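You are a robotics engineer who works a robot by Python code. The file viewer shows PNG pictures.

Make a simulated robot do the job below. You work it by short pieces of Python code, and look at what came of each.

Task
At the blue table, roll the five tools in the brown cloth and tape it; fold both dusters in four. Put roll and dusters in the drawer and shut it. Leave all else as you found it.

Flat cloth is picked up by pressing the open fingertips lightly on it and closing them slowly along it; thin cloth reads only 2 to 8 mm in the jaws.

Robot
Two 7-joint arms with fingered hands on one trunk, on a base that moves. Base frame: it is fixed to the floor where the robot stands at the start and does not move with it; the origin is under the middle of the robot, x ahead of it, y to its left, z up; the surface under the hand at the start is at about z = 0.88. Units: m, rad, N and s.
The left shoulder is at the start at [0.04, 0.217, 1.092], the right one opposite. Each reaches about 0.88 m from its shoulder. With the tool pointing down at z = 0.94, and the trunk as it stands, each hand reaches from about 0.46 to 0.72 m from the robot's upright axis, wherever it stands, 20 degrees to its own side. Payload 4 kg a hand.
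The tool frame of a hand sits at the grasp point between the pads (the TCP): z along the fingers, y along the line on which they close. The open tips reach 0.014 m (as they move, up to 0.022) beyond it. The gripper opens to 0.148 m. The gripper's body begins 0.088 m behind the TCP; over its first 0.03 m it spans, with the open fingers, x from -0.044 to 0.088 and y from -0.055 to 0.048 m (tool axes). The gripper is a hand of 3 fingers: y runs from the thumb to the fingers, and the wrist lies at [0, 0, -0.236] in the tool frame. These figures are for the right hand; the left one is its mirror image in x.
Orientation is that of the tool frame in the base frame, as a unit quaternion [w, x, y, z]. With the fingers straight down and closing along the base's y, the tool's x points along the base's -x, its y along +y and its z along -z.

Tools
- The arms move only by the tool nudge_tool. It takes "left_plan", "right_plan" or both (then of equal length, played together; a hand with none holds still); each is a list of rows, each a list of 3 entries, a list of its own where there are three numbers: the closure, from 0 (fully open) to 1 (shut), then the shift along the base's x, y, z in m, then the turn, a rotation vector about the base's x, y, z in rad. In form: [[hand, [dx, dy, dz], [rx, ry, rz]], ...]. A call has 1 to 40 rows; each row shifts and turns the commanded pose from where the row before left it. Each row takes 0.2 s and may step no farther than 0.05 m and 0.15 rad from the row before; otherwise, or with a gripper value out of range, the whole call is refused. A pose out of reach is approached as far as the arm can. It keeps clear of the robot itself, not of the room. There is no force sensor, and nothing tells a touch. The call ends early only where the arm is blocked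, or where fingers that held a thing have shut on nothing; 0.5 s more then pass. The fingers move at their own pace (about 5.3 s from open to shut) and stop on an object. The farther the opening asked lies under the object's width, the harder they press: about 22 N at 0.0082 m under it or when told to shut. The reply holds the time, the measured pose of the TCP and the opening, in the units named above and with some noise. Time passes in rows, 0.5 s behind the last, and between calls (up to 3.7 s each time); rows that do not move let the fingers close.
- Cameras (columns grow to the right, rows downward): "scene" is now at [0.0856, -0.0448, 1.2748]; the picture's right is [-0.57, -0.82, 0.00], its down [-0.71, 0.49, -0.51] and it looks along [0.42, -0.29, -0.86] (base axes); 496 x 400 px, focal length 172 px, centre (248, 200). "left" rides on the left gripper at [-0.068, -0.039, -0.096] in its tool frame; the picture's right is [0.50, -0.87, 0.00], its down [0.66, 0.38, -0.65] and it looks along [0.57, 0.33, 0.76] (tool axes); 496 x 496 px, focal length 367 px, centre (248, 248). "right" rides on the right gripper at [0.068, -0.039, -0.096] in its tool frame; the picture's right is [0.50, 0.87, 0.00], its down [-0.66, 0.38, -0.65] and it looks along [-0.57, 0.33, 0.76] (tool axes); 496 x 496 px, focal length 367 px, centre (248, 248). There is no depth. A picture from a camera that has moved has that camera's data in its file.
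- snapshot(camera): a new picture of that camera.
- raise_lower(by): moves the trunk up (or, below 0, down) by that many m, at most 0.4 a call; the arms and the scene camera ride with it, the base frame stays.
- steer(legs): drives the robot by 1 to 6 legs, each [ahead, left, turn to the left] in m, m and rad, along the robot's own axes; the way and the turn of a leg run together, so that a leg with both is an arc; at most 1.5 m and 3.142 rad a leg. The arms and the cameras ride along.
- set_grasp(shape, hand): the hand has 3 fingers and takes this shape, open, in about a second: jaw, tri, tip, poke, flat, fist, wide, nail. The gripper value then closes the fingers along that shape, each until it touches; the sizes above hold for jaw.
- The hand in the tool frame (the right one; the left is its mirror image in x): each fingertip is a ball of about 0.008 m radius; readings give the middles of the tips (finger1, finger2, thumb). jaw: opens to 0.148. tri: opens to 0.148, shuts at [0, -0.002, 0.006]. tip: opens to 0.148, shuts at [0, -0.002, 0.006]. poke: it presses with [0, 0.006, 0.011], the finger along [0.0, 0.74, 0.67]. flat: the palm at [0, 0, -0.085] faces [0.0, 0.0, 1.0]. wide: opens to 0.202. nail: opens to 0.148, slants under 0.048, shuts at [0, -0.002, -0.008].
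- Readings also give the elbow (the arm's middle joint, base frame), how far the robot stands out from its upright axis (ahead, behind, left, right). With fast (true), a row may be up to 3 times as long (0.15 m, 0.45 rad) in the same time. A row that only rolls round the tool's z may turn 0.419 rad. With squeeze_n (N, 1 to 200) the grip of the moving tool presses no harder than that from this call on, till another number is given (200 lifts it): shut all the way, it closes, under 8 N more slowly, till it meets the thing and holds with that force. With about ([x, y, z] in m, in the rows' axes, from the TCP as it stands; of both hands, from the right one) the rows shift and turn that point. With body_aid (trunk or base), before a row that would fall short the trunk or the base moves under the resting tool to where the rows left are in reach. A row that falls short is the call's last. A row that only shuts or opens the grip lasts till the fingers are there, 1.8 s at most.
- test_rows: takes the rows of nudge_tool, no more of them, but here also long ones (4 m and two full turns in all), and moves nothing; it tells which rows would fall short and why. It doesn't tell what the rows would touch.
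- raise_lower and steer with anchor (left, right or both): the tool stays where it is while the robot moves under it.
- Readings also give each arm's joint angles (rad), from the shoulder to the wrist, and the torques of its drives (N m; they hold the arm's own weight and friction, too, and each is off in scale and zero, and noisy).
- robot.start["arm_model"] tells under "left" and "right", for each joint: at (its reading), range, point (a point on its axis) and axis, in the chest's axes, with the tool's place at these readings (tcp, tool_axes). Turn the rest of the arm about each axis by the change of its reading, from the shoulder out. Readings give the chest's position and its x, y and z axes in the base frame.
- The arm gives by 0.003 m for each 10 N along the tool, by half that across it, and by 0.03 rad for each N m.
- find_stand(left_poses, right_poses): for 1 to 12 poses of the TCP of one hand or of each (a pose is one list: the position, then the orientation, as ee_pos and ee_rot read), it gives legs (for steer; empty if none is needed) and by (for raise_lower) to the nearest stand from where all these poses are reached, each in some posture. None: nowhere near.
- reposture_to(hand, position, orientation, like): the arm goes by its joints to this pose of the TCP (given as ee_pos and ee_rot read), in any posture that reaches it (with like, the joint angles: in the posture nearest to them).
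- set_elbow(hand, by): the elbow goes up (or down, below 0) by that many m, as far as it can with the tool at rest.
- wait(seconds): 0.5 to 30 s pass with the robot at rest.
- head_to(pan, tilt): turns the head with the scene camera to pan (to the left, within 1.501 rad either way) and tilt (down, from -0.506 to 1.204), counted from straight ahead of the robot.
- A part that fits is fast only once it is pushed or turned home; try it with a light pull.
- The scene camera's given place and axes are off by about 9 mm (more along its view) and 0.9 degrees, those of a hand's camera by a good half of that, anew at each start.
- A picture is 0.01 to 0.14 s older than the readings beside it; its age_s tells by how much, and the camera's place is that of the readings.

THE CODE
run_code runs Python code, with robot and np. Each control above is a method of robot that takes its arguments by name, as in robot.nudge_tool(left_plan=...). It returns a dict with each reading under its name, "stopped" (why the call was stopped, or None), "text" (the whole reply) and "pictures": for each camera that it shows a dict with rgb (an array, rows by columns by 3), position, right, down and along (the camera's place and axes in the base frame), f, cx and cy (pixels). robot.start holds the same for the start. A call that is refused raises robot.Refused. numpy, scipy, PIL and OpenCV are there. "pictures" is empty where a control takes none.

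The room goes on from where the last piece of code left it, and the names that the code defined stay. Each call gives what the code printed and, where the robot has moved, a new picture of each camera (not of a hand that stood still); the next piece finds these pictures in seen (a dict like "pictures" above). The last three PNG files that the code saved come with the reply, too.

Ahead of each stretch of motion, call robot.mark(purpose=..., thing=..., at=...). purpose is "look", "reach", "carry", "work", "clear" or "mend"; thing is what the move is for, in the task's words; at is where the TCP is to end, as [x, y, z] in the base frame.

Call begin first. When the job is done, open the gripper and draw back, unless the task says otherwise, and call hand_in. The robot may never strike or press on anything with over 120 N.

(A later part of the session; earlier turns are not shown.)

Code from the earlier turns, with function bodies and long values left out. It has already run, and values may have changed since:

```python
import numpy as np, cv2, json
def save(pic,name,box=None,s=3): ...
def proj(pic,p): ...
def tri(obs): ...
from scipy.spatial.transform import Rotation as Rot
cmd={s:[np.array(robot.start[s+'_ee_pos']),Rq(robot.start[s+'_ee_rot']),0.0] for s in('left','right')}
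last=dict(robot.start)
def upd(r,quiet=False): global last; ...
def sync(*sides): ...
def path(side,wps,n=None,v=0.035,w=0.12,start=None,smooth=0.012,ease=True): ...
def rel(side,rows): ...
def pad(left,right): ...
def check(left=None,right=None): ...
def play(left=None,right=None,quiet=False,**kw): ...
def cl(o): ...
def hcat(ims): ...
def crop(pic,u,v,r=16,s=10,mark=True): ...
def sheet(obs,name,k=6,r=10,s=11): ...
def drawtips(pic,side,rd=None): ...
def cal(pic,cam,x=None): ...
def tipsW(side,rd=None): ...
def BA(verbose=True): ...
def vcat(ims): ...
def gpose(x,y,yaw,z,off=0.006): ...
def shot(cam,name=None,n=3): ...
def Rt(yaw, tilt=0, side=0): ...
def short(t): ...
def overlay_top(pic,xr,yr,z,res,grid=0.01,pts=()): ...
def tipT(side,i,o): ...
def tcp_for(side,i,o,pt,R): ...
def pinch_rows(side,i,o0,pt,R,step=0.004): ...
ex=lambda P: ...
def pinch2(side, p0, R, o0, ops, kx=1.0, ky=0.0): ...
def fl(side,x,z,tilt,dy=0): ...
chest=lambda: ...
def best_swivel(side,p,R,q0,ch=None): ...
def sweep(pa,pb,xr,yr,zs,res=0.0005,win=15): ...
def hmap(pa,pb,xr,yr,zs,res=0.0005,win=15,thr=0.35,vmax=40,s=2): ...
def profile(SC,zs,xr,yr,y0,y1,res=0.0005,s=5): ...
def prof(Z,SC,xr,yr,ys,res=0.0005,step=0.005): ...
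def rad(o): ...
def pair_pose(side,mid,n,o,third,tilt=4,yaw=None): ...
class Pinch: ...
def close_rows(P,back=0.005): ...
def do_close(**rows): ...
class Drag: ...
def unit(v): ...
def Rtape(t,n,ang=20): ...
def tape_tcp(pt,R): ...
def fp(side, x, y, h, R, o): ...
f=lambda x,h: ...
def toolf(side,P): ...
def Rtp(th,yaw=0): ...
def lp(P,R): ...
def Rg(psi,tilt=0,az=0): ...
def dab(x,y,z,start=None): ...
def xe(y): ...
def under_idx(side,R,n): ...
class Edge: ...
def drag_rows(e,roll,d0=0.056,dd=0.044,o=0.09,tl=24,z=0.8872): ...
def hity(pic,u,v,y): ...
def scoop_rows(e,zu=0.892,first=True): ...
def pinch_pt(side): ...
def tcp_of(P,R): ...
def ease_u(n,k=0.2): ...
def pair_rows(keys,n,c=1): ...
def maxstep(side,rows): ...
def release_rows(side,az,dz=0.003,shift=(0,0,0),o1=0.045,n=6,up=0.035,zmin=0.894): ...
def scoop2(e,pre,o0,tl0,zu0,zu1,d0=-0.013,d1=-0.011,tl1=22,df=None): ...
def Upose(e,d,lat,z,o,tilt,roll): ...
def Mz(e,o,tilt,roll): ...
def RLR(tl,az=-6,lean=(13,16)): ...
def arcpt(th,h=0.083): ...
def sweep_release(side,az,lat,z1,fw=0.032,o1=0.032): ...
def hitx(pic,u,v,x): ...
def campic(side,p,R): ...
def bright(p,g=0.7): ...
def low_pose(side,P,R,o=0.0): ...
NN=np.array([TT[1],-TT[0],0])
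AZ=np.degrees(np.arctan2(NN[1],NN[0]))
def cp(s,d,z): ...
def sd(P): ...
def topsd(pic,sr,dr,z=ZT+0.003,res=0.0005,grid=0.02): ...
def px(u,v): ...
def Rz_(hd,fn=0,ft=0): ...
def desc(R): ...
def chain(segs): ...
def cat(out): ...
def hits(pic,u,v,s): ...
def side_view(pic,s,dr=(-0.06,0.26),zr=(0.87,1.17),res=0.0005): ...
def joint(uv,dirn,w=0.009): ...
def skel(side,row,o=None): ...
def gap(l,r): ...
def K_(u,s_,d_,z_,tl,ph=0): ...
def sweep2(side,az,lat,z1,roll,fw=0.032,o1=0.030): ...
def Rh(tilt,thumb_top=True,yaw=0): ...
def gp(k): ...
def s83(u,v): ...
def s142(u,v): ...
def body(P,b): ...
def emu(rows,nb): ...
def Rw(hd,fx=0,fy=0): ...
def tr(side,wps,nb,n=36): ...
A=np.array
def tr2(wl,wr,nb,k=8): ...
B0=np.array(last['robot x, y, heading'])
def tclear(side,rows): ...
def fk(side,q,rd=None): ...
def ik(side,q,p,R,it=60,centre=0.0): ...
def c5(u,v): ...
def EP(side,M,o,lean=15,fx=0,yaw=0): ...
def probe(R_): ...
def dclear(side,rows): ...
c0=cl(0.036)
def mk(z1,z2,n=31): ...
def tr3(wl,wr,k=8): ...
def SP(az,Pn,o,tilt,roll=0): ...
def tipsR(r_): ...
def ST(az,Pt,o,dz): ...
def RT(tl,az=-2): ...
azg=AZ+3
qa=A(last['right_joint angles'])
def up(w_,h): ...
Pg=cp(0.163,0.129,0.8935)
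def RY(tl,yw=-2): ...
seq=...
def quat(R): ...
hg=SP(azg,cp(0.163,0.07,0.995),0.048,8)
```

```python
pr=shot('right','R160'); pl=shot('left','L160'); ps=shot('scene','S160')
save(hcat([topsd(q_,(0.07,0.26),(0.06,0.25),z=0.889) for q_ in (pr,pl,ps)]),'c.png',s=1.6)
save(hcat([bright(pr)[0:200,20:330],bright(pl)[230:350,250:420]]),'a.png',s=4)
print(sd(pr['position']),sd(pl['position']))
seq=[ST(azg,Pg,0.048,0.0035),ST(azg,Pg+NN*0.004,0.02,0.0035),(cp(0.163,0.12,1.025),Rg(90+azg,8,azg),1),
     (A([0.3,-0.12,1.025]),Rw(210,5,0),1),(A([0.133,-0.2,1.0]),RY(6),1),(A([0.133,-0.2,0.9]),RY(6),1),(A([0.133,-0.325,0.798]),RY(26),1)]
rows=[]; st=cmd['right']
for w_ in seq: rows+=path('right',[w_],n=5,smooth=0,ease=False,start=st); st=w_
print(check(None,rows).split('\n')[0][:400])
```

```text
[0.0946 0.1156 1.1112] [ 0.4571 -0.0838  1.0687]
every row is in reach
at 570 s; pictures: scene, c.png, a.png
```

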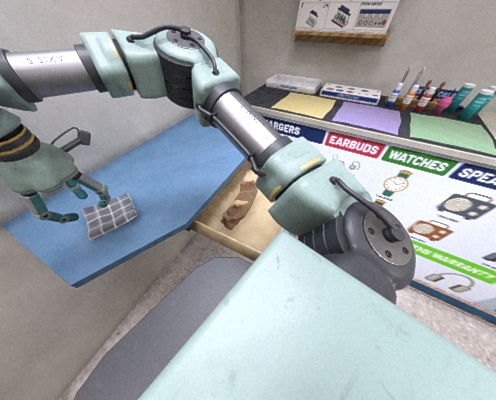

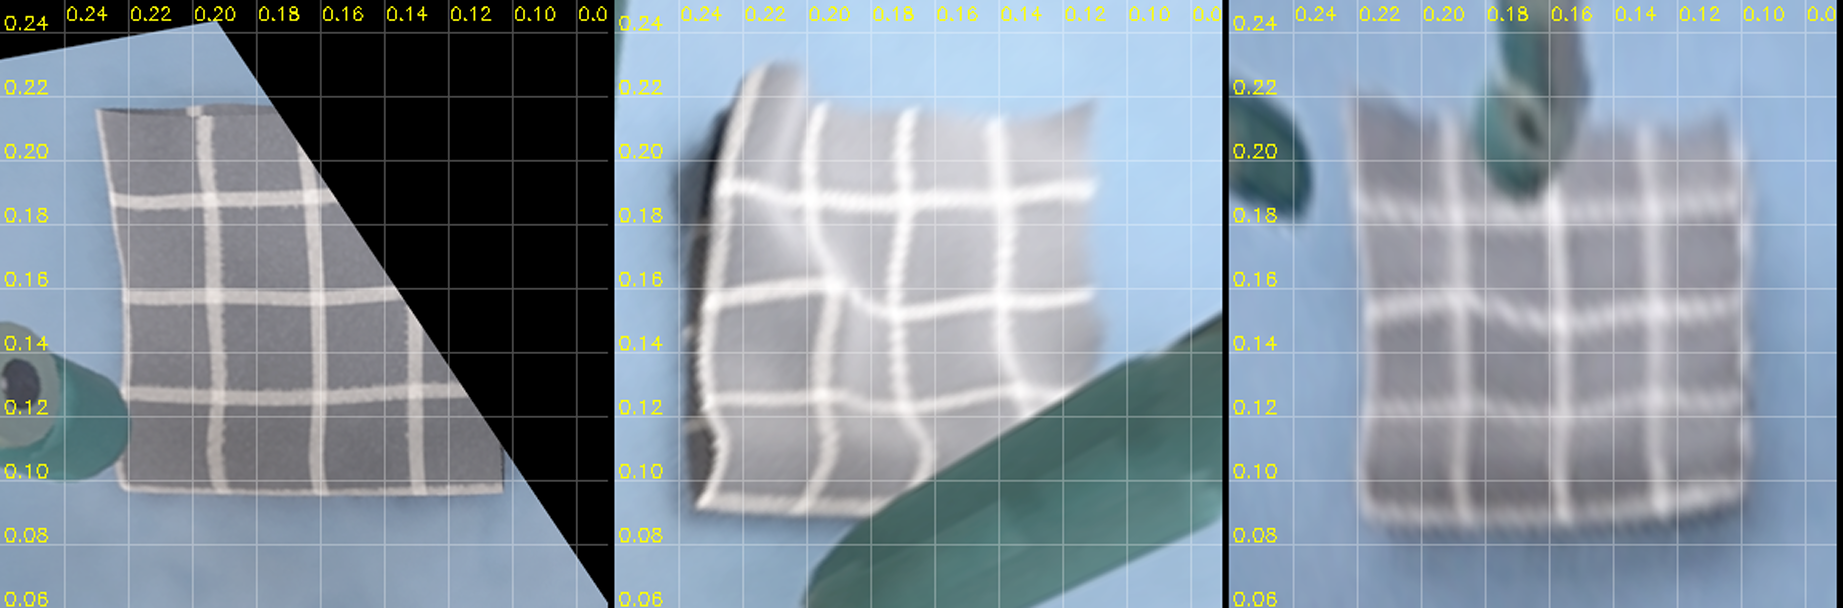

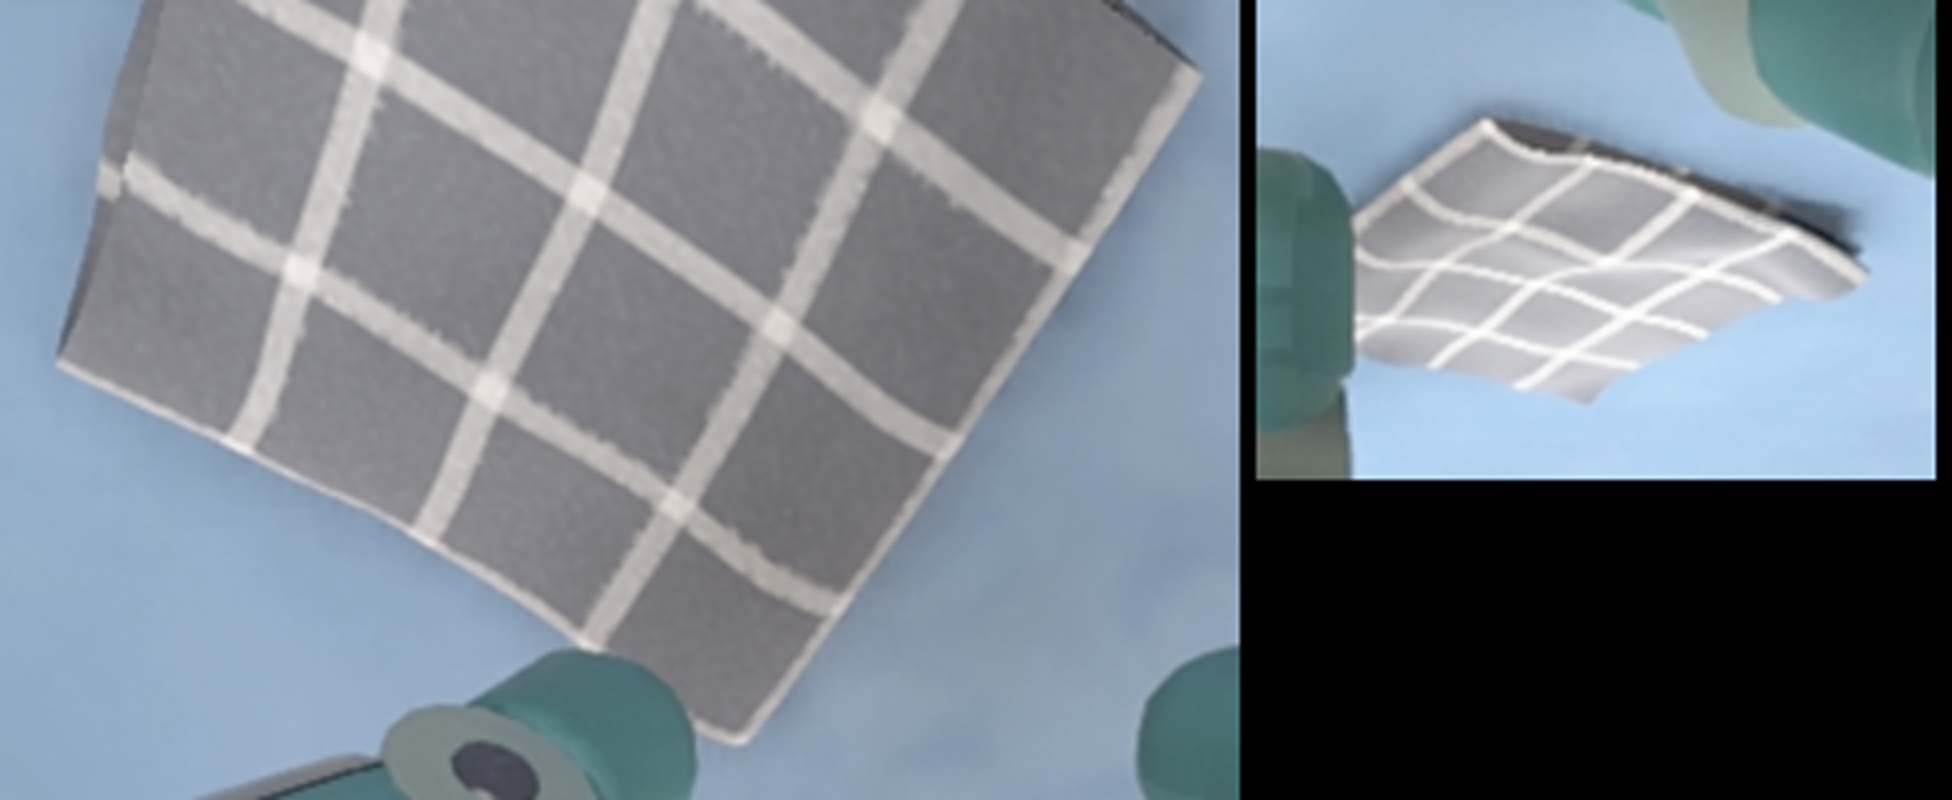

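```python
azg=AZ; Pg=cp(0.162,0.135,0.8922)
R_=path('right',[ST(azg,Pg+[0,0,0.02],0.052,0.0036),ST(azg,Pg,0.052,0.0036)],n=12,smooth=0.003)
for o,sh in ((0.048,0),(0.044,0),(0.040,0.001),(0.036,0.002),(0.032,0.003),(0.028,0.004),(0.024,0.005)): R_.append(ST(azg,Pg+NN*sh,o,0.0036))
for r_ in (R_[11],R_[-1]): print([sd(t).tolist() for t in tipsR(r_)])
txt=check(None,R_); print(txt)
if txt.startswith('every'):
    robot.mark(purpose='reach',thing='grey duster',at=R_[-1][0].tolist())
    play(None,R_,squeeze_n=15); print([sd(t) for t in tipsW('right')])
    pr=shot('right','R161'); pl=shot('left','L161')
    save(bright(pr),'b.png',s=2); save(bright(pl),'a.png',box=(200,220,420,380),s=5)
```

```text
[[0.1325, 0.0841, 0.8886], [0.1914, 0.0841, 0.8886], [0.162, 0.1349, 0.8922]]
[[0.1447, 0.1103, 0.8886], [0.1793, 0.1102, 0.8886], [0.162, 0.14, 0.8922]]
every row is in reach
right fingertips at the last pose, as now bent (base frame): [[0.476, 0.066, 0.888], [0.501, 0.114, 0.888], [0.53, 0.067, 0.893]]
t=574.8 stopped: None | base [-0.0216, 0.2417, -0.272] chest [-0.0159, 0.2415, 1.0909]
  left [0.4593 0.343  0.9994] err mm [-0.7  3.  -0.6] rot [-0.2  0.  -0.1] open 0.0392 q [ 1.73  0.97 -1.3   2.   -1.92  1.99  1.23]
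     tips [[0.4357, 0.3553, 0.9892], [0.4596, 0.3145, 1.0012], [0.4835, 0.3553, 0.9902]] tau [17.28, -1.45, 4.64, -2.05, 0.08, -0.18, -0.05]
  right [0.5014 0.0827 0.8952] err mm [-0.6 -0.4 -0.6] rot [-0.2  0.4 -0.3] open 0.0205 q [ 1.75  0.2  -1.71  1.47 -2.06  1.78  0.92]
     tips [[0.49, 0.0759, 0.8904], [0.5014, 0.0941, 0.8918], [0.5148, 0.0748, 0.8936]] tau [20.26, 0.42, 7.52, -1.47, -0.15, -0.06, 0.01]
[array([0.1501, 0.1121, 0.8904]), array([0.1715, 0.1137, 0.8918]), array([0.1606, 0.1345, 0.8936])]
at 575 s; pictures: scene, right, b.png, a.png
```

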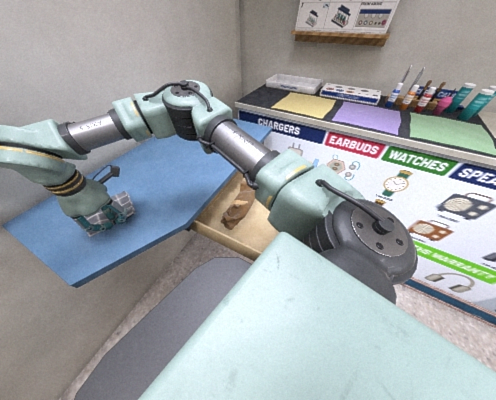

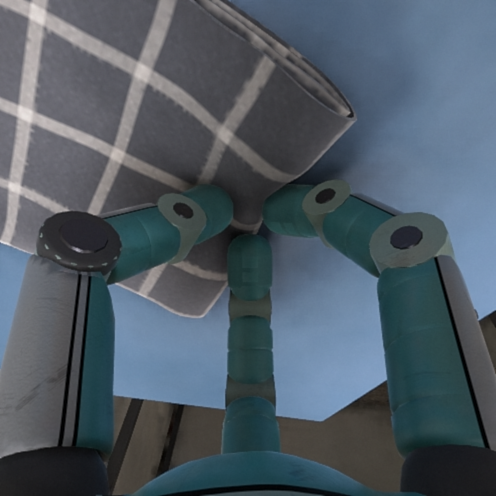

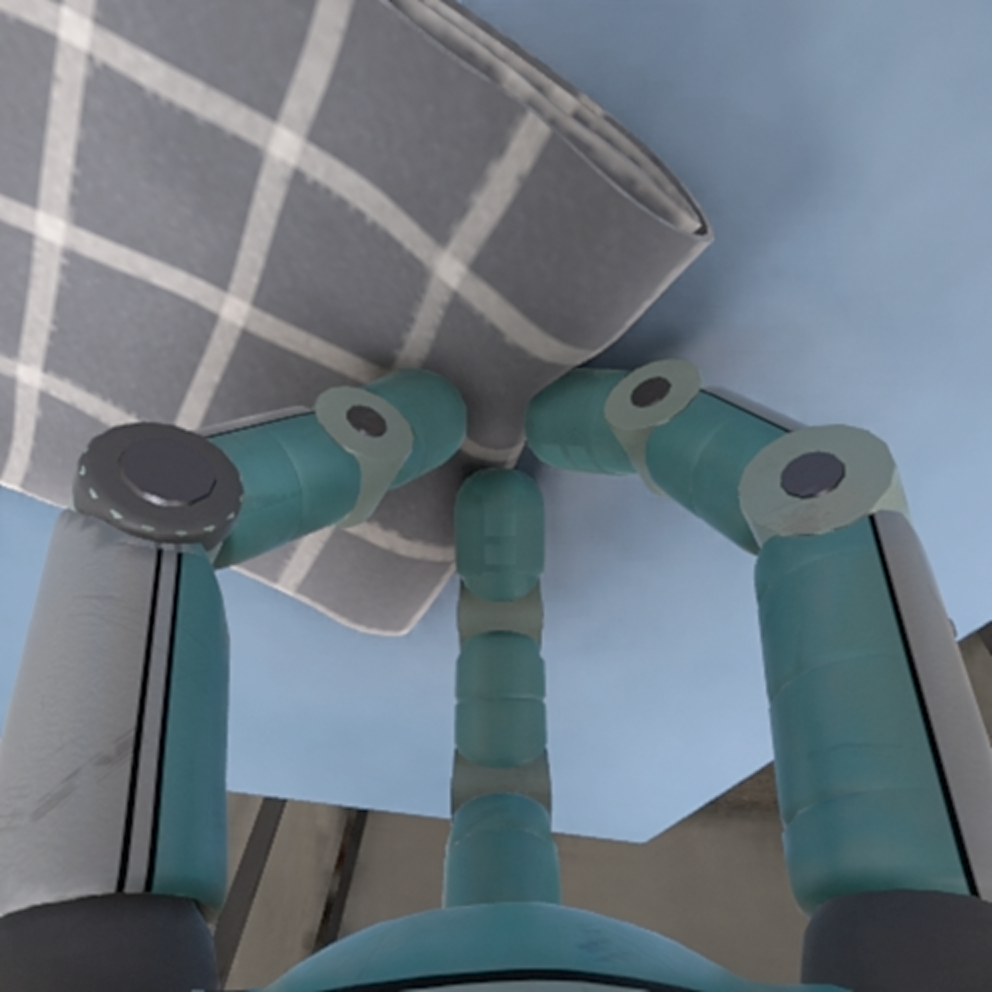

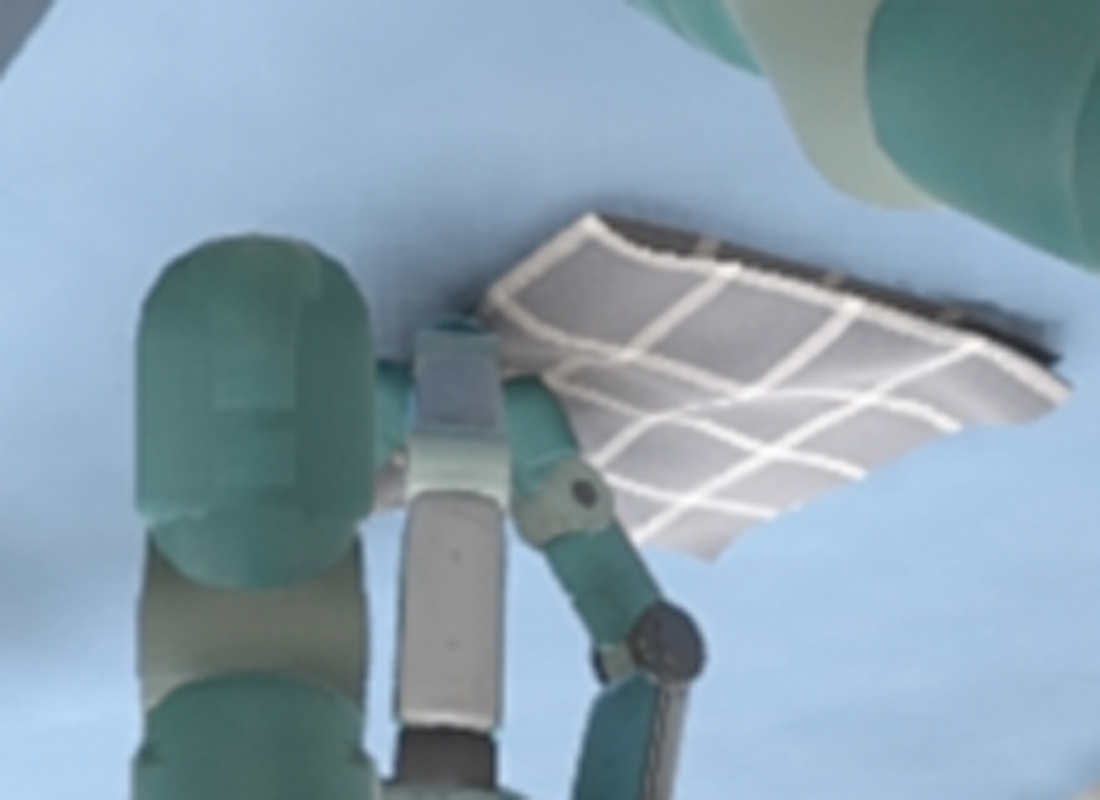

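```python
Pg2=cp(0.162,0.152,0.8910)
R_=[ST(azg,cp(0.162,0.139,0.899),0.032,0.006),ST(azg,cp(0.162,0.145,0.902),0.044,0.008),ST(azg,cp(0.162,0.151,0.902),0.055,0.008),ST(azg,cp(0.162,0.152,0.900),0.060,0.007),ST(azg,cp(0.162,0.152,0.896),0.060,0.005),ST(azg,Pg2+[0,0,0.002],0.060,0.003),ST(azg,Pg2,0.060,0.0024),ST(azg,Pg2,0.060,0.0024)]
for o,sh,dz in ((0.056,0,0),(0.052,0,0),(0.048,0,0),(0.044,0,0),(0.040,0.001,-0.0003),(0.036,0.002,-0.0006),(0.032,0.003,-0.001)): R_.append(ST(azg,Pg2+NN*sh+[0,0,dz],o,0.0024))
for r_ in (R_[7],R_[-1]): print([sd(t).tolist() for t in tipsR(r_)])
txt=check(None,R_); print(txt)
if txt.startswith('every'):
    robot.mark(purpose='mend',thing='grey duster',at=R_[-1][0].tolist())
    play(None,R_,squeeze_n=15); print([sd(t) for t in tipsW('right')])
    pr=shot('right','R162'); pl=shot('left','L162')
    save(bright(pr),'b.png',s=2); save(bright(pl),'a.png',box=(200,220,440,380),s=5)
```

```text
[[0.1291, 0.0951, 0.8886], [0.1949, 0.0951, 0.8886], [0.162, 0.152, 0.891]]
[[0.1412, 0.1191, 0.8876], [0.1828, 0.1191, 0.8876], [0.162, 0.155, 0.89]]
every row is in reach
right fingertips at the last pose, as now bent (base frame): [[0.499, 0.07, 0.89], [0.51, 0.09, 0.89], [0.526, 0.07, 0.89]]
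t=578.6 stopped: None | base [-0.0216, 0.2417, -0.272] chest [-0.0161, 0.2416, 1.0909]
  left [0.459  0.343  0.9995] err mm [-1.   3.  -0.5] rot [-0.2  0.  -0.1] open 0.0392 q [ 1.73  0.97 -1.3   2.   -1.92  1.99  1.23]
     tips [[0.4354, 0.3553, 0.9893], [0.4593, 0.3145, 1.0013], [0.4832, 0.3553, 0.9903]] tau [16.86, -1.03, 4.75, -1.78, 0.08, -0.13, -0.09]
  right [0.5112 0.0776 0.8945] err mm [-0.8 -0.3  0.1] rot [ 0.1  0.4 -0.2] open 0.0245 q [ 1.74  0.19 -1.71  1.37 -2.01  1.79  0.82]
     tips [[0.5012, 0.0722, 0.8917], [0.5101, 0.0899, 0.8919], [0.5248, 0.0704, 0.8927]] tau [19.86, 0.5, 6.81, -1.5, -0.18, 0.0, 0.05]
[array([0.152 , 0.1237, 0.8917]), array([0.1718, 0.1234, 0.8919]), array([0.1613, 0.1455, 0.8927])]
at 579 s; pictures: scene, right, b.png, a.png
```

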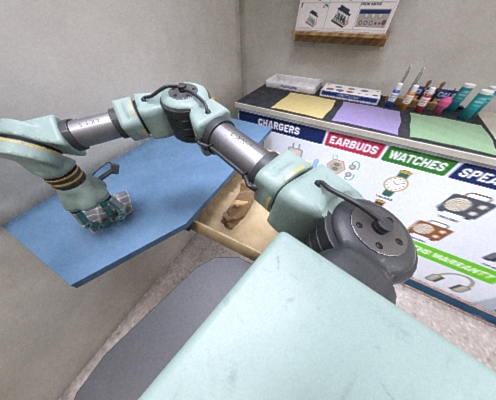

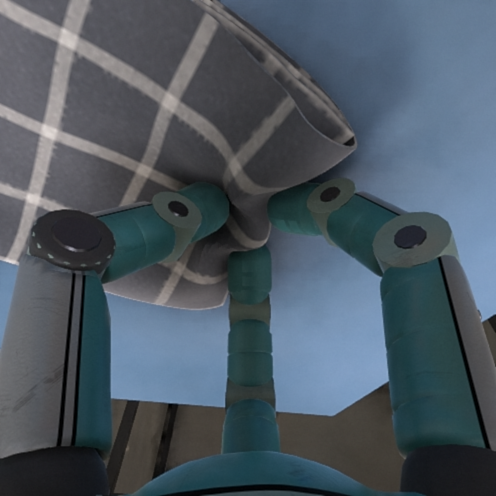

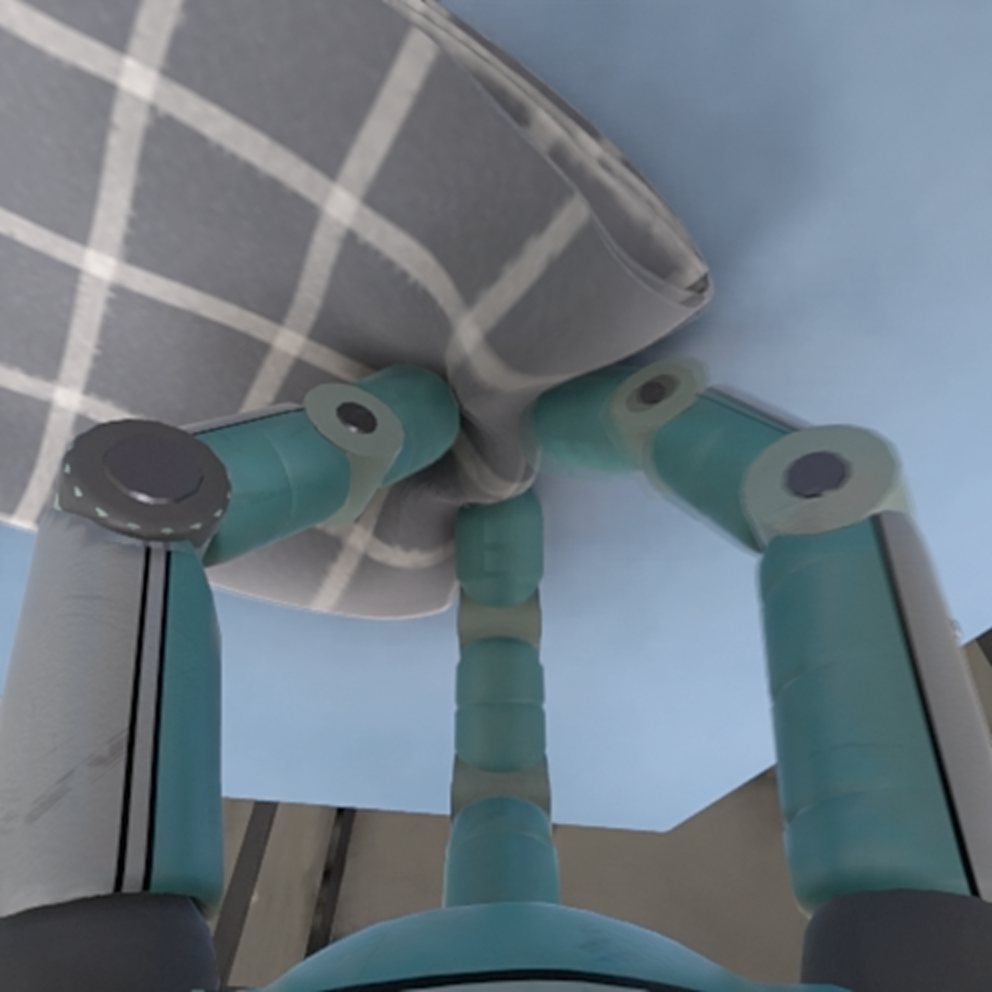

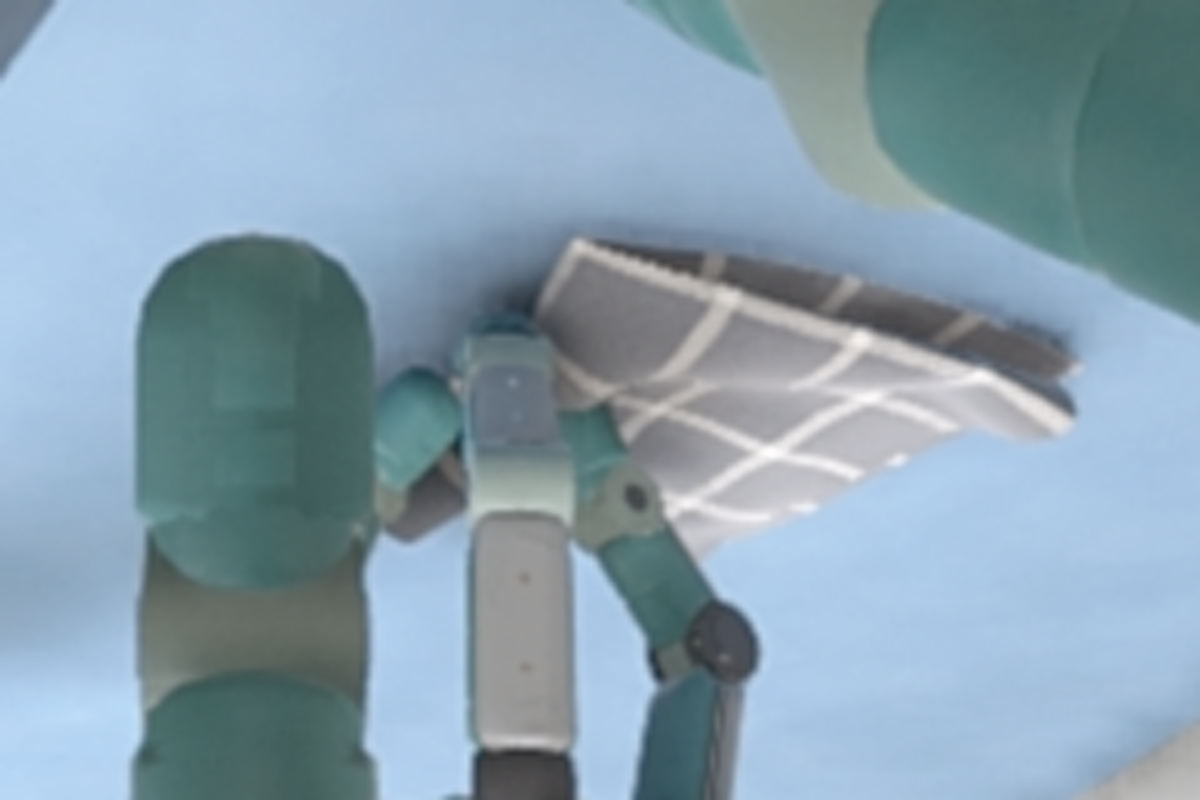

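```python
p_,R__,_=cmd['right']
R_=[(p_+NN*0.001+[0,0,-0.0005],R__,1)]*4
RG4=Rg(90+azg,6,azg)
R_+=path('right',[(p_+NN*0.004+[0,0,0.042],RG4,1)],n=7,start=R_[-1])
robot.mark(purpose='carry',thing='grey duster',at=R_[-1][0].tolist())
play(None,R_,squeeze_n=15); print([sd(t) for t in tipsW('right')])
pr=shot('right','R163'); pl=shot('left','L163'); ps=shot('scene','S163')
save(bright(pr),'b.png',s=2); save(bright(pl),'a.png',box=(230,220,440,380),s=5); save(bright(ps),'c.png',box=(60,160,160,260),s=9)
```

```text
t=582.2 stopped: None | base [-0.0216, 0.2417, -0.272] chest [-0.0157, 0.2415, 1.0908]
  left [0.4594 0.343  0.9993] err mm [-0.6  3.  -0.7] rot [-0.2  0.  -0.1] open 0.0392 q [ 1.73  0.97 -1.3   2.   -1.92  1.99  1.23]
     tips [[0.4358, 0.3553, 0.9891], [0.4597, 0.3145, 1.0011], [0.4836, 0.3553, 0.9901]] tau [16.95, -2.0, 4.54, -2.0, 0.13, -0.21, -0.03]
  right [0.5151 0.0762 0.9363] err mm [-0.4  0.2 -0.1] rot [ 0.1  0.3 -0.2] open 0.0173 q [ 1.82  0.19 -1.71  1.37 -2.    1.83  0.8 ]
     tips [[0.5096, 0.0709, 0.9342], [0.5158, 0.0851, 0.9338], [0.5269, 0.0699, 0.935]] tau [20.05, 0.46, 7.08, -2.24, 0.09, 0.07, -0.02]
[array([0.1547, 0.1318, 0.9342]), array([0.1702, 0.1306, 0.9338]), array([0.1618, 0.1476, 0.935 ])]
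at 582 s; pictures: scene, right, b.png, a.png, c.png
```

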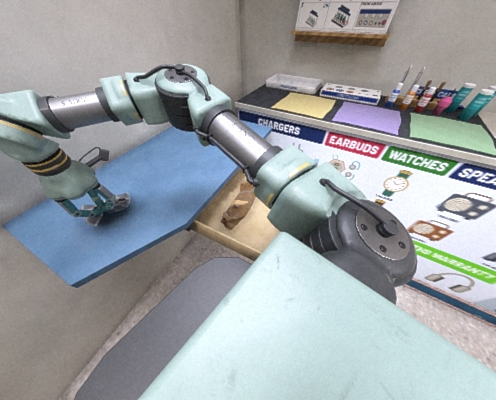

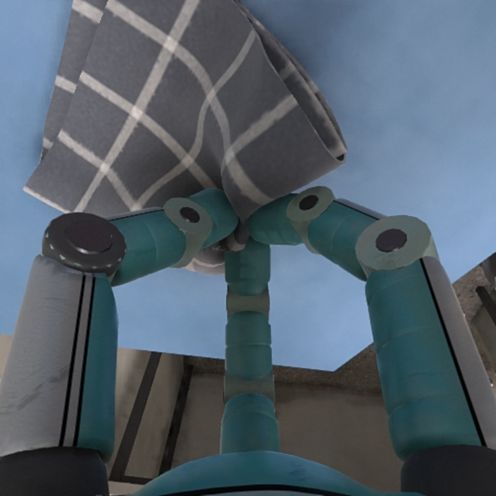

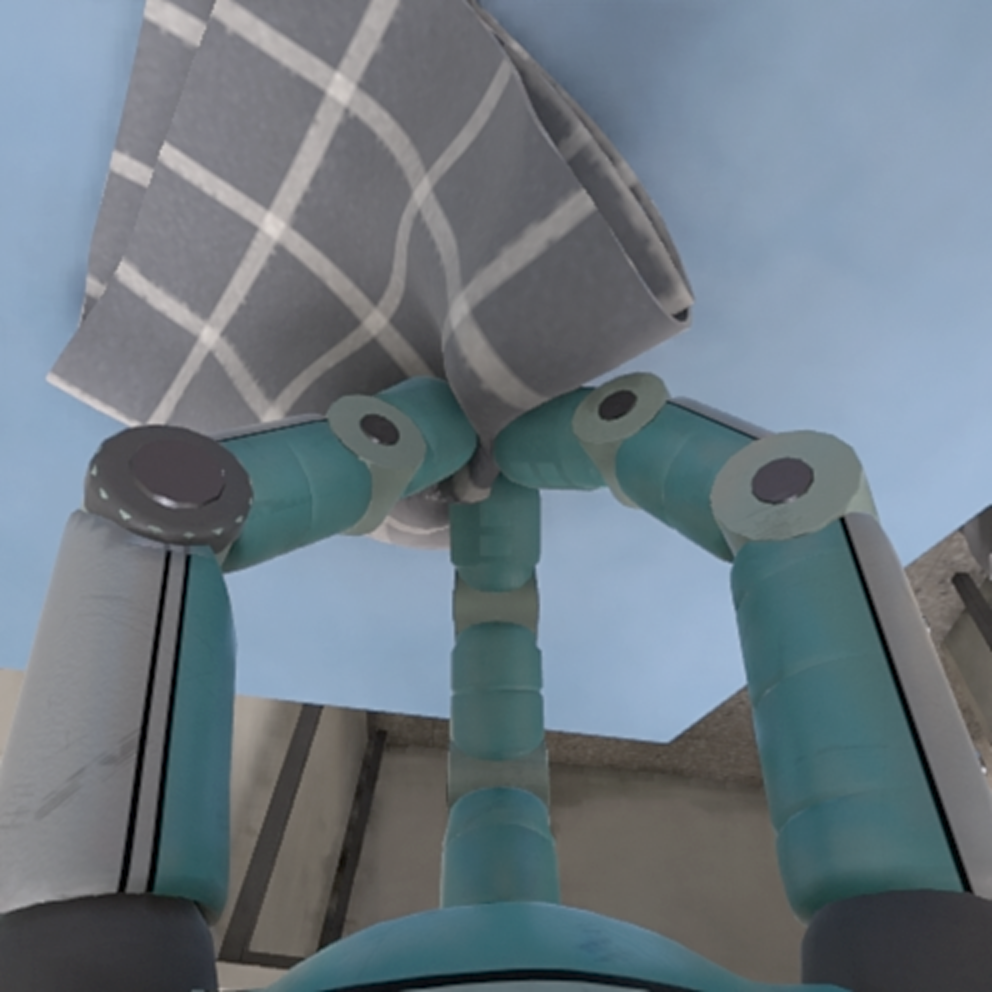

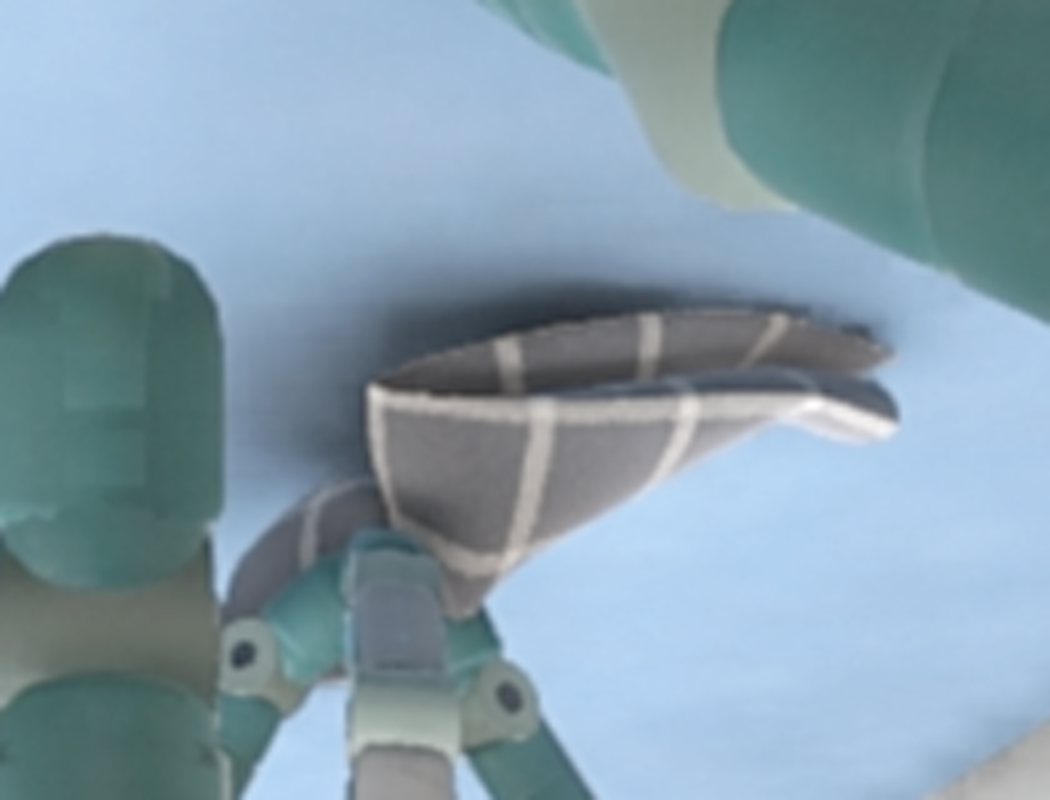

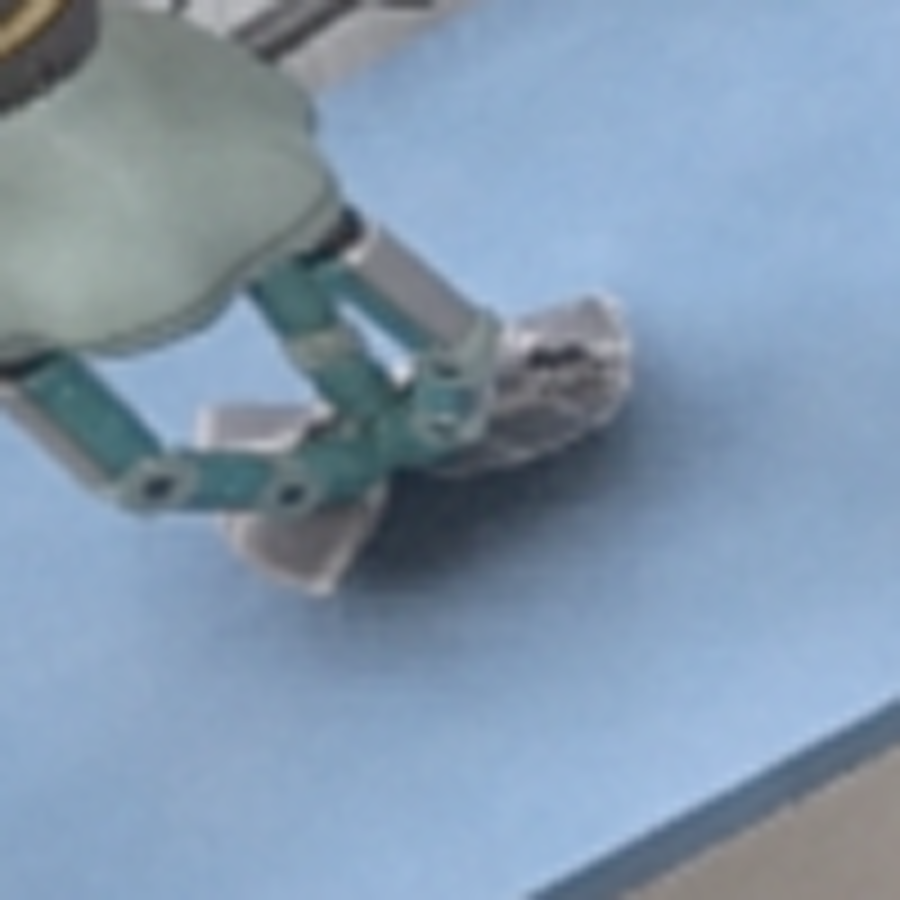

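```python
R_=path('right',[(cp(0.155,0.13,1.022),Rg(90+azg+5,12,azg+5),1),(A([0.33,-0.06,1.03]),Rg(90+30,18,30),1),(A([0.15,-0.155,1.0]),RY(24),1),(A([0.135,-0.165,0.925]),RY(26),1)],n=38,smooth=0.025)
print(tclear('right',R_),dclear('right',R_),maxstep('right',R_))
ext=path('right',[(A([0.133,-0.33,0.798]),RY(28),1)],n=8,start=R_[-1])
txt=check(None,R_+ext); print(txt)
if txt.startswith('every'):
    robot.mark(purpose='carry',thing='grey duster',at=R_[-1][0].tolist())
    play(None,R_); print(last['right_elbow'])
    robot.wait(seconds=0.6)
    pr=shot('right','R164'); pl=shot('left','L164'); ps=shot('scene','S164')
    save(bright(pr),'b.png',s=2); save(bright(pl),'a.png',box=(40,240,200,400),s=5); save(bright(ps),'c.png',box=(200,140,330,270),s=8)
```

```text
0.0442 0.0826 (np.float64(0.02), np.float64(0.082))
every row is in reach
right fingertips at the last pose, as now bent (base frame): [[0.14, -0.332, 0.795], [0.125, -0.332, 0.793], [0.133, -0.317, 0.801]]
t=591.0 stopped: None | base [-0.0216, 0.2417, -0.272] chest [-0.0181, 0.2399, 1.0909]
  left [0.4588 0.3413 0.9997] err mm [-1.2  1.3 -0.3] rot [-0.2  0.  -0.1] open 0.0392 q [ 1.72  0.97 -1.3   2.   -1.92  1.99  1.23]
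     tips [[0.4352, 0.3536, 0.9895], [0.4591, 0.3128, 1.0015], [0.483, 0.3536, 0.9905]] tau [16.69, -1.36, 5.06, -2.2, 0.09, -0.15, -0.07]
  right [ 0.1336 -0.1652  0.9253] err mm [-1.4 -0.2  0.3] rot [-0.5  0.1  0. ] open 0.0162 q [ 1.89  1.66 -1.68  2.27 -1.66  1.91 -1.76]
     tips [[0.1408, -0.167, 0.9225], [0.1261, -0.1659, 0.9212], [0.1338, -0.1526, 0.9269]] tau [5.73, -4.51, 6.96, -0.25, 0.82, -0.01, 0.04]
[-0.139, -0.331, 1.088]
at 592 s; pictures: scene, right, b.png, a.png, c.png
```

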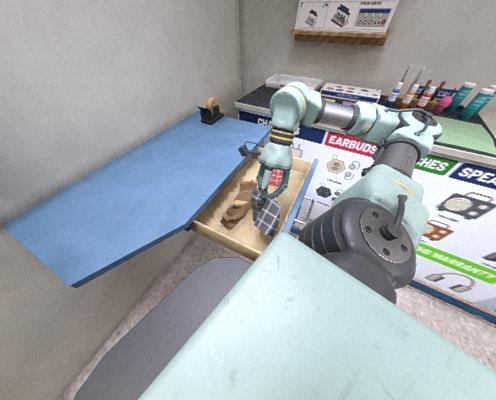

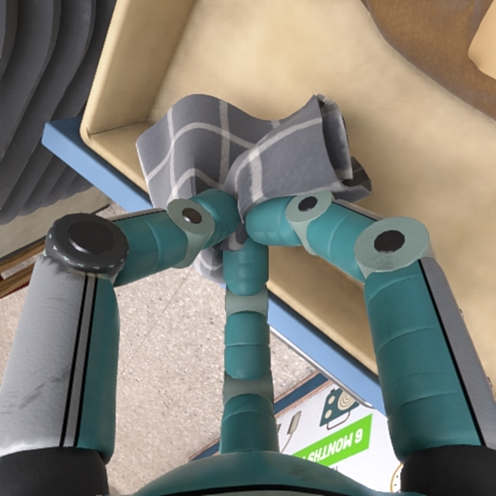

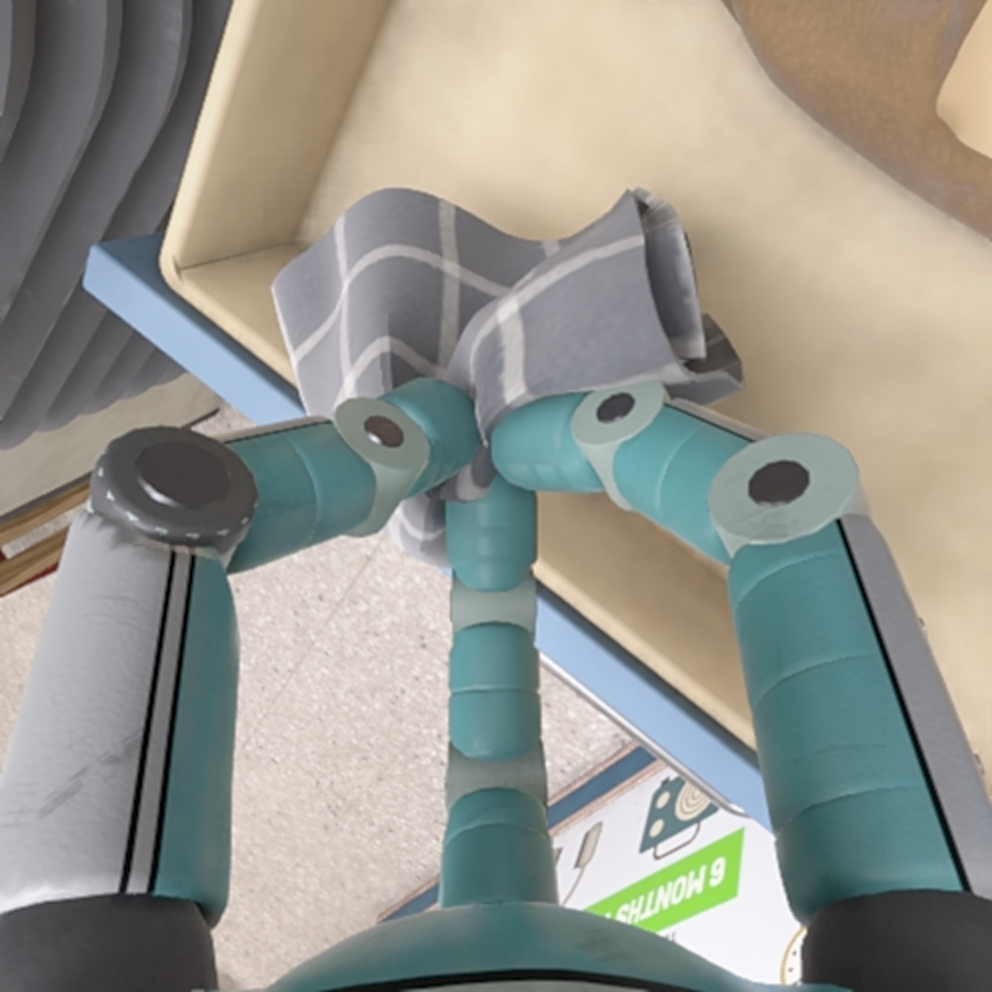

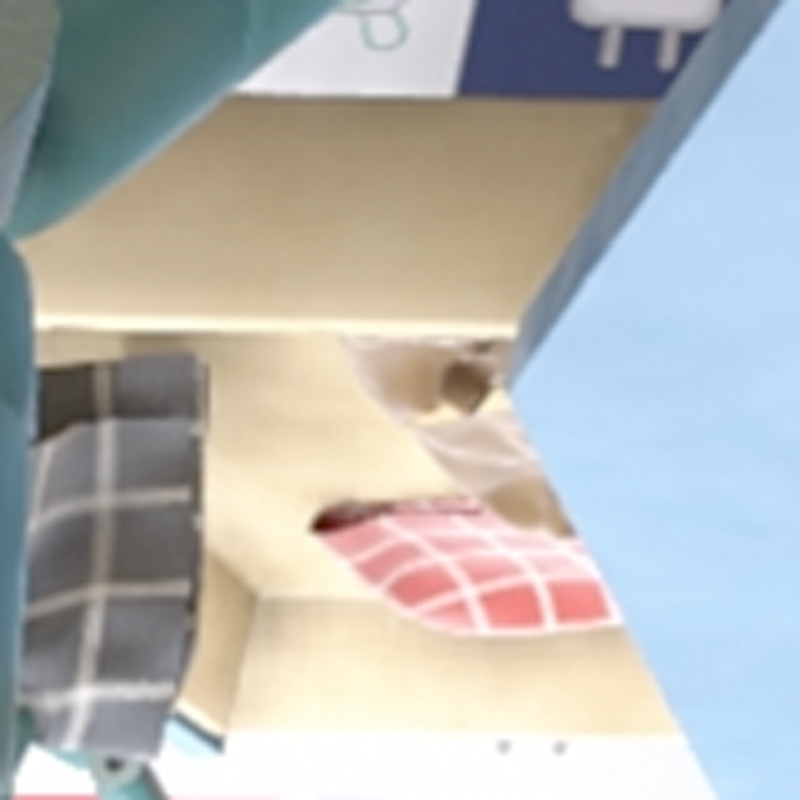

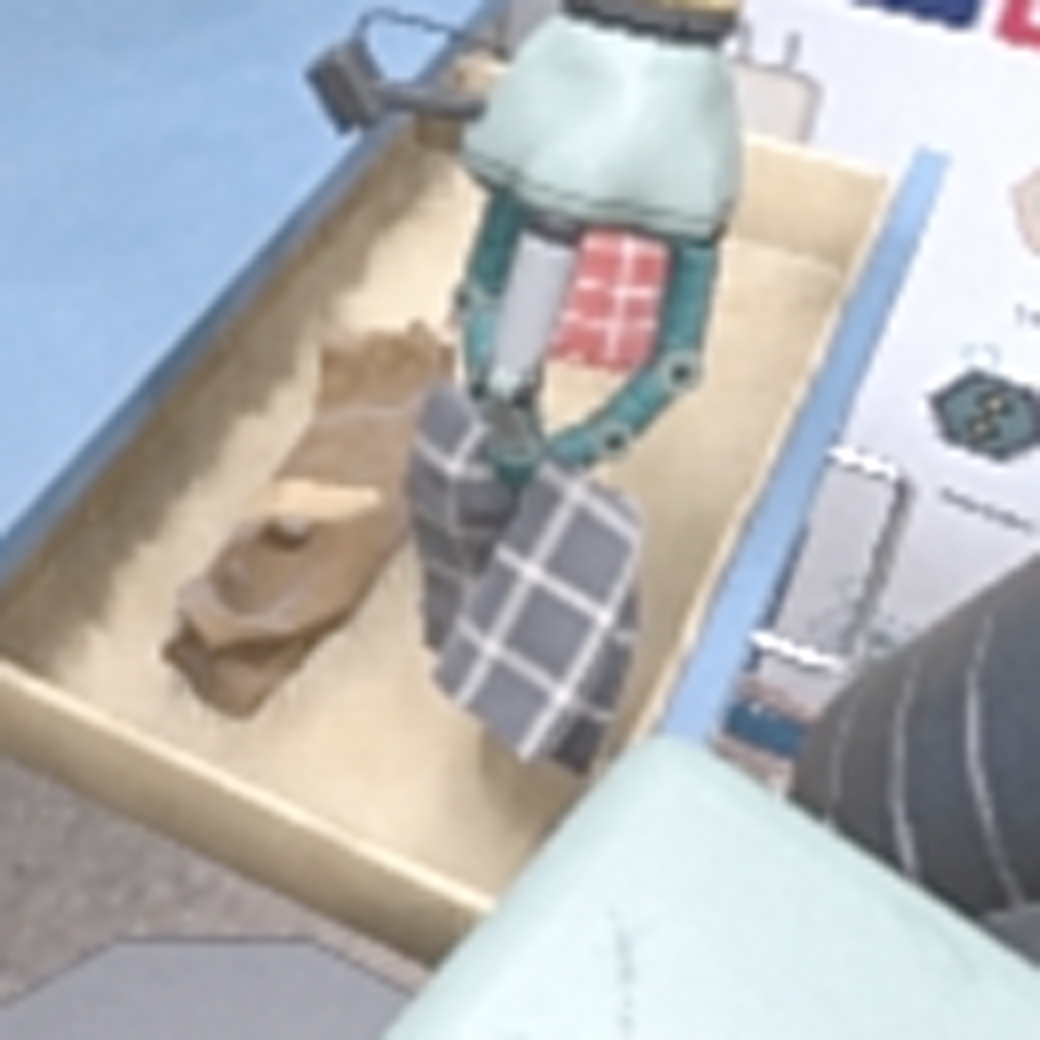

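```python
def c8(u,v): return (200+u/8,140+v/8)
def l5(u,v): return (40+u/5,240+v/5)
print('cam',pr['position'].round(3),'down vp',proj(pr,pr['position']+A([0,0,-1.])))
print('spine R',tri([(pr,318,96),(ps,*c8(440,388)),(pl,*l5(160,750))]))
print('low R',tri([(pr,370,190),(pl,*l5(200,360))]))
print('low R2',tri([(pr,352,158),(pl,*l5(200,420))]))
print('top low L',tri([(pr,137,143),(ps,*c8(525,760))]))
print('ridge low',tri([(pr,193,95),(ps,*c8(440,695))]))
print('hem line1',tri([(pr,169,110),(ps,*c8(462,712))]))
print('hem line2',tri([(pr,222,101),(ps,*c8(440,660))]))
save(bright(pr,0.8),'b.png',box=(120,70,400,300),s=4)
```

```text
cam [ 0.205 -0.175  1.036] down vp [411.3644  58.2982]
spine R (array([ 0.1794, -0.166 ,  0.9285]), [[2.0, 31.4], [-2.8, 1.4], [-0.4, 1.9]])
low R (array([ 0.1315, -0.2084,  0.773 ]), [[4.4, -2.7], [-2.0, 0.1]])
low R2 (array([ 0.1505, -0.1834,  0.8079]), [[4.8, -3.1], [-1.9, 0.1]])
top low L (array([ 0.0976, -0.0797,  0.8617]), [[0.1, 1.3], [-0.2, 0.1]])
ridge low (array([ 0.1372, -0.0957,  0.8544]), [[0.0, 1.2], [-0.2, 0.0]])
hem line1 (array([ 0.1254, -0.0893,  0.8604]), [[0.0, 0.4], [-0.1, 0.0]])
hem line2 (array([ 0.1436, -0.1107,  0.8534]), [[-0.0, 0.7], [-0.1, 0.0]])
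at 592 s; pictures: b.png
```

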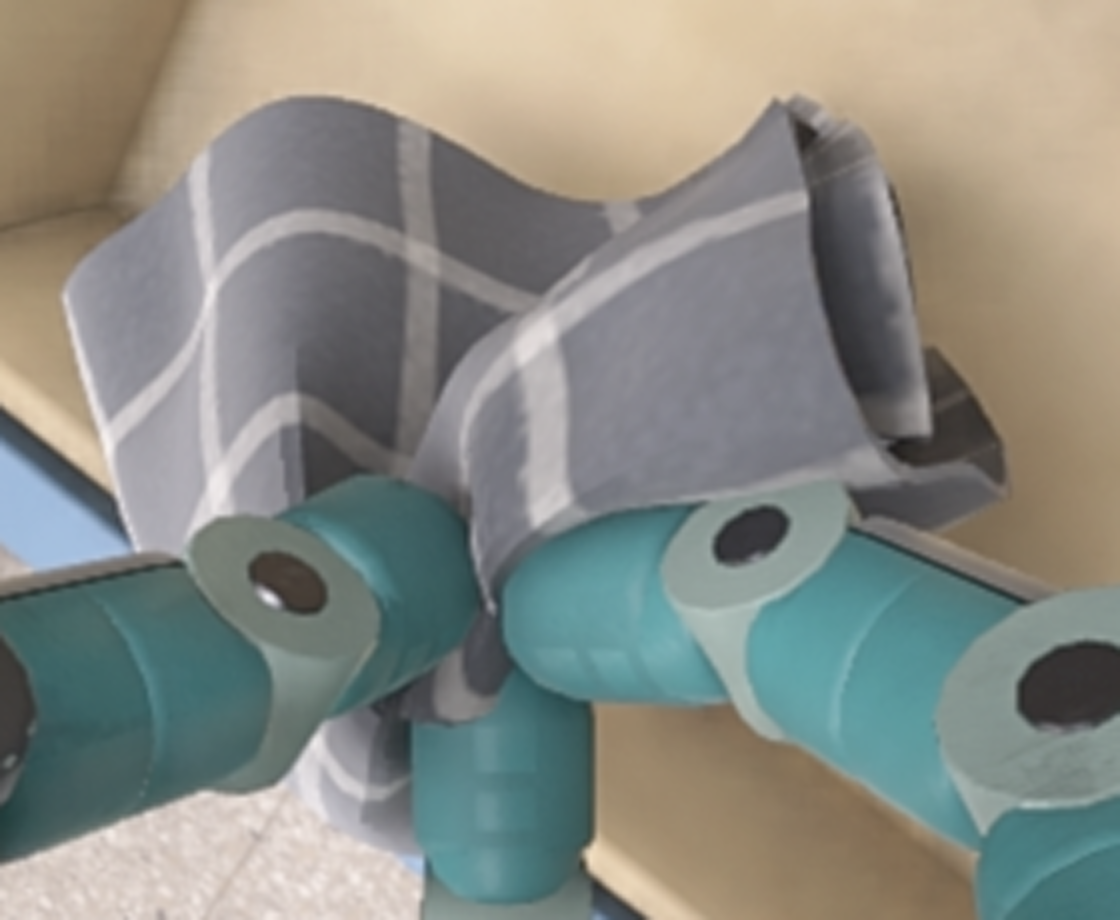

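```python
S=shot('scene','S200');L=shot('left','L200');Rr=shot('right','R200')
save(bright(S),'a.png',s=2);save(bright(L),'b.png',s=2);save(bright(Rr),'c.png',s=2)
for p in (S,L,Rr): print(np.round(p['position'],3),np.round(p['along'],2))
```

```text
[0.036 0.161 1.293] [ 0.28 -0.59 -0.75]
[0.458 0.437 1.069] [-0.   -0.82 -0.57]
[ 0.205 -0.175  1.036] [-0.56  0.05 -0.83]
at 592 s; pictures: a.png, b.png, c.png
```

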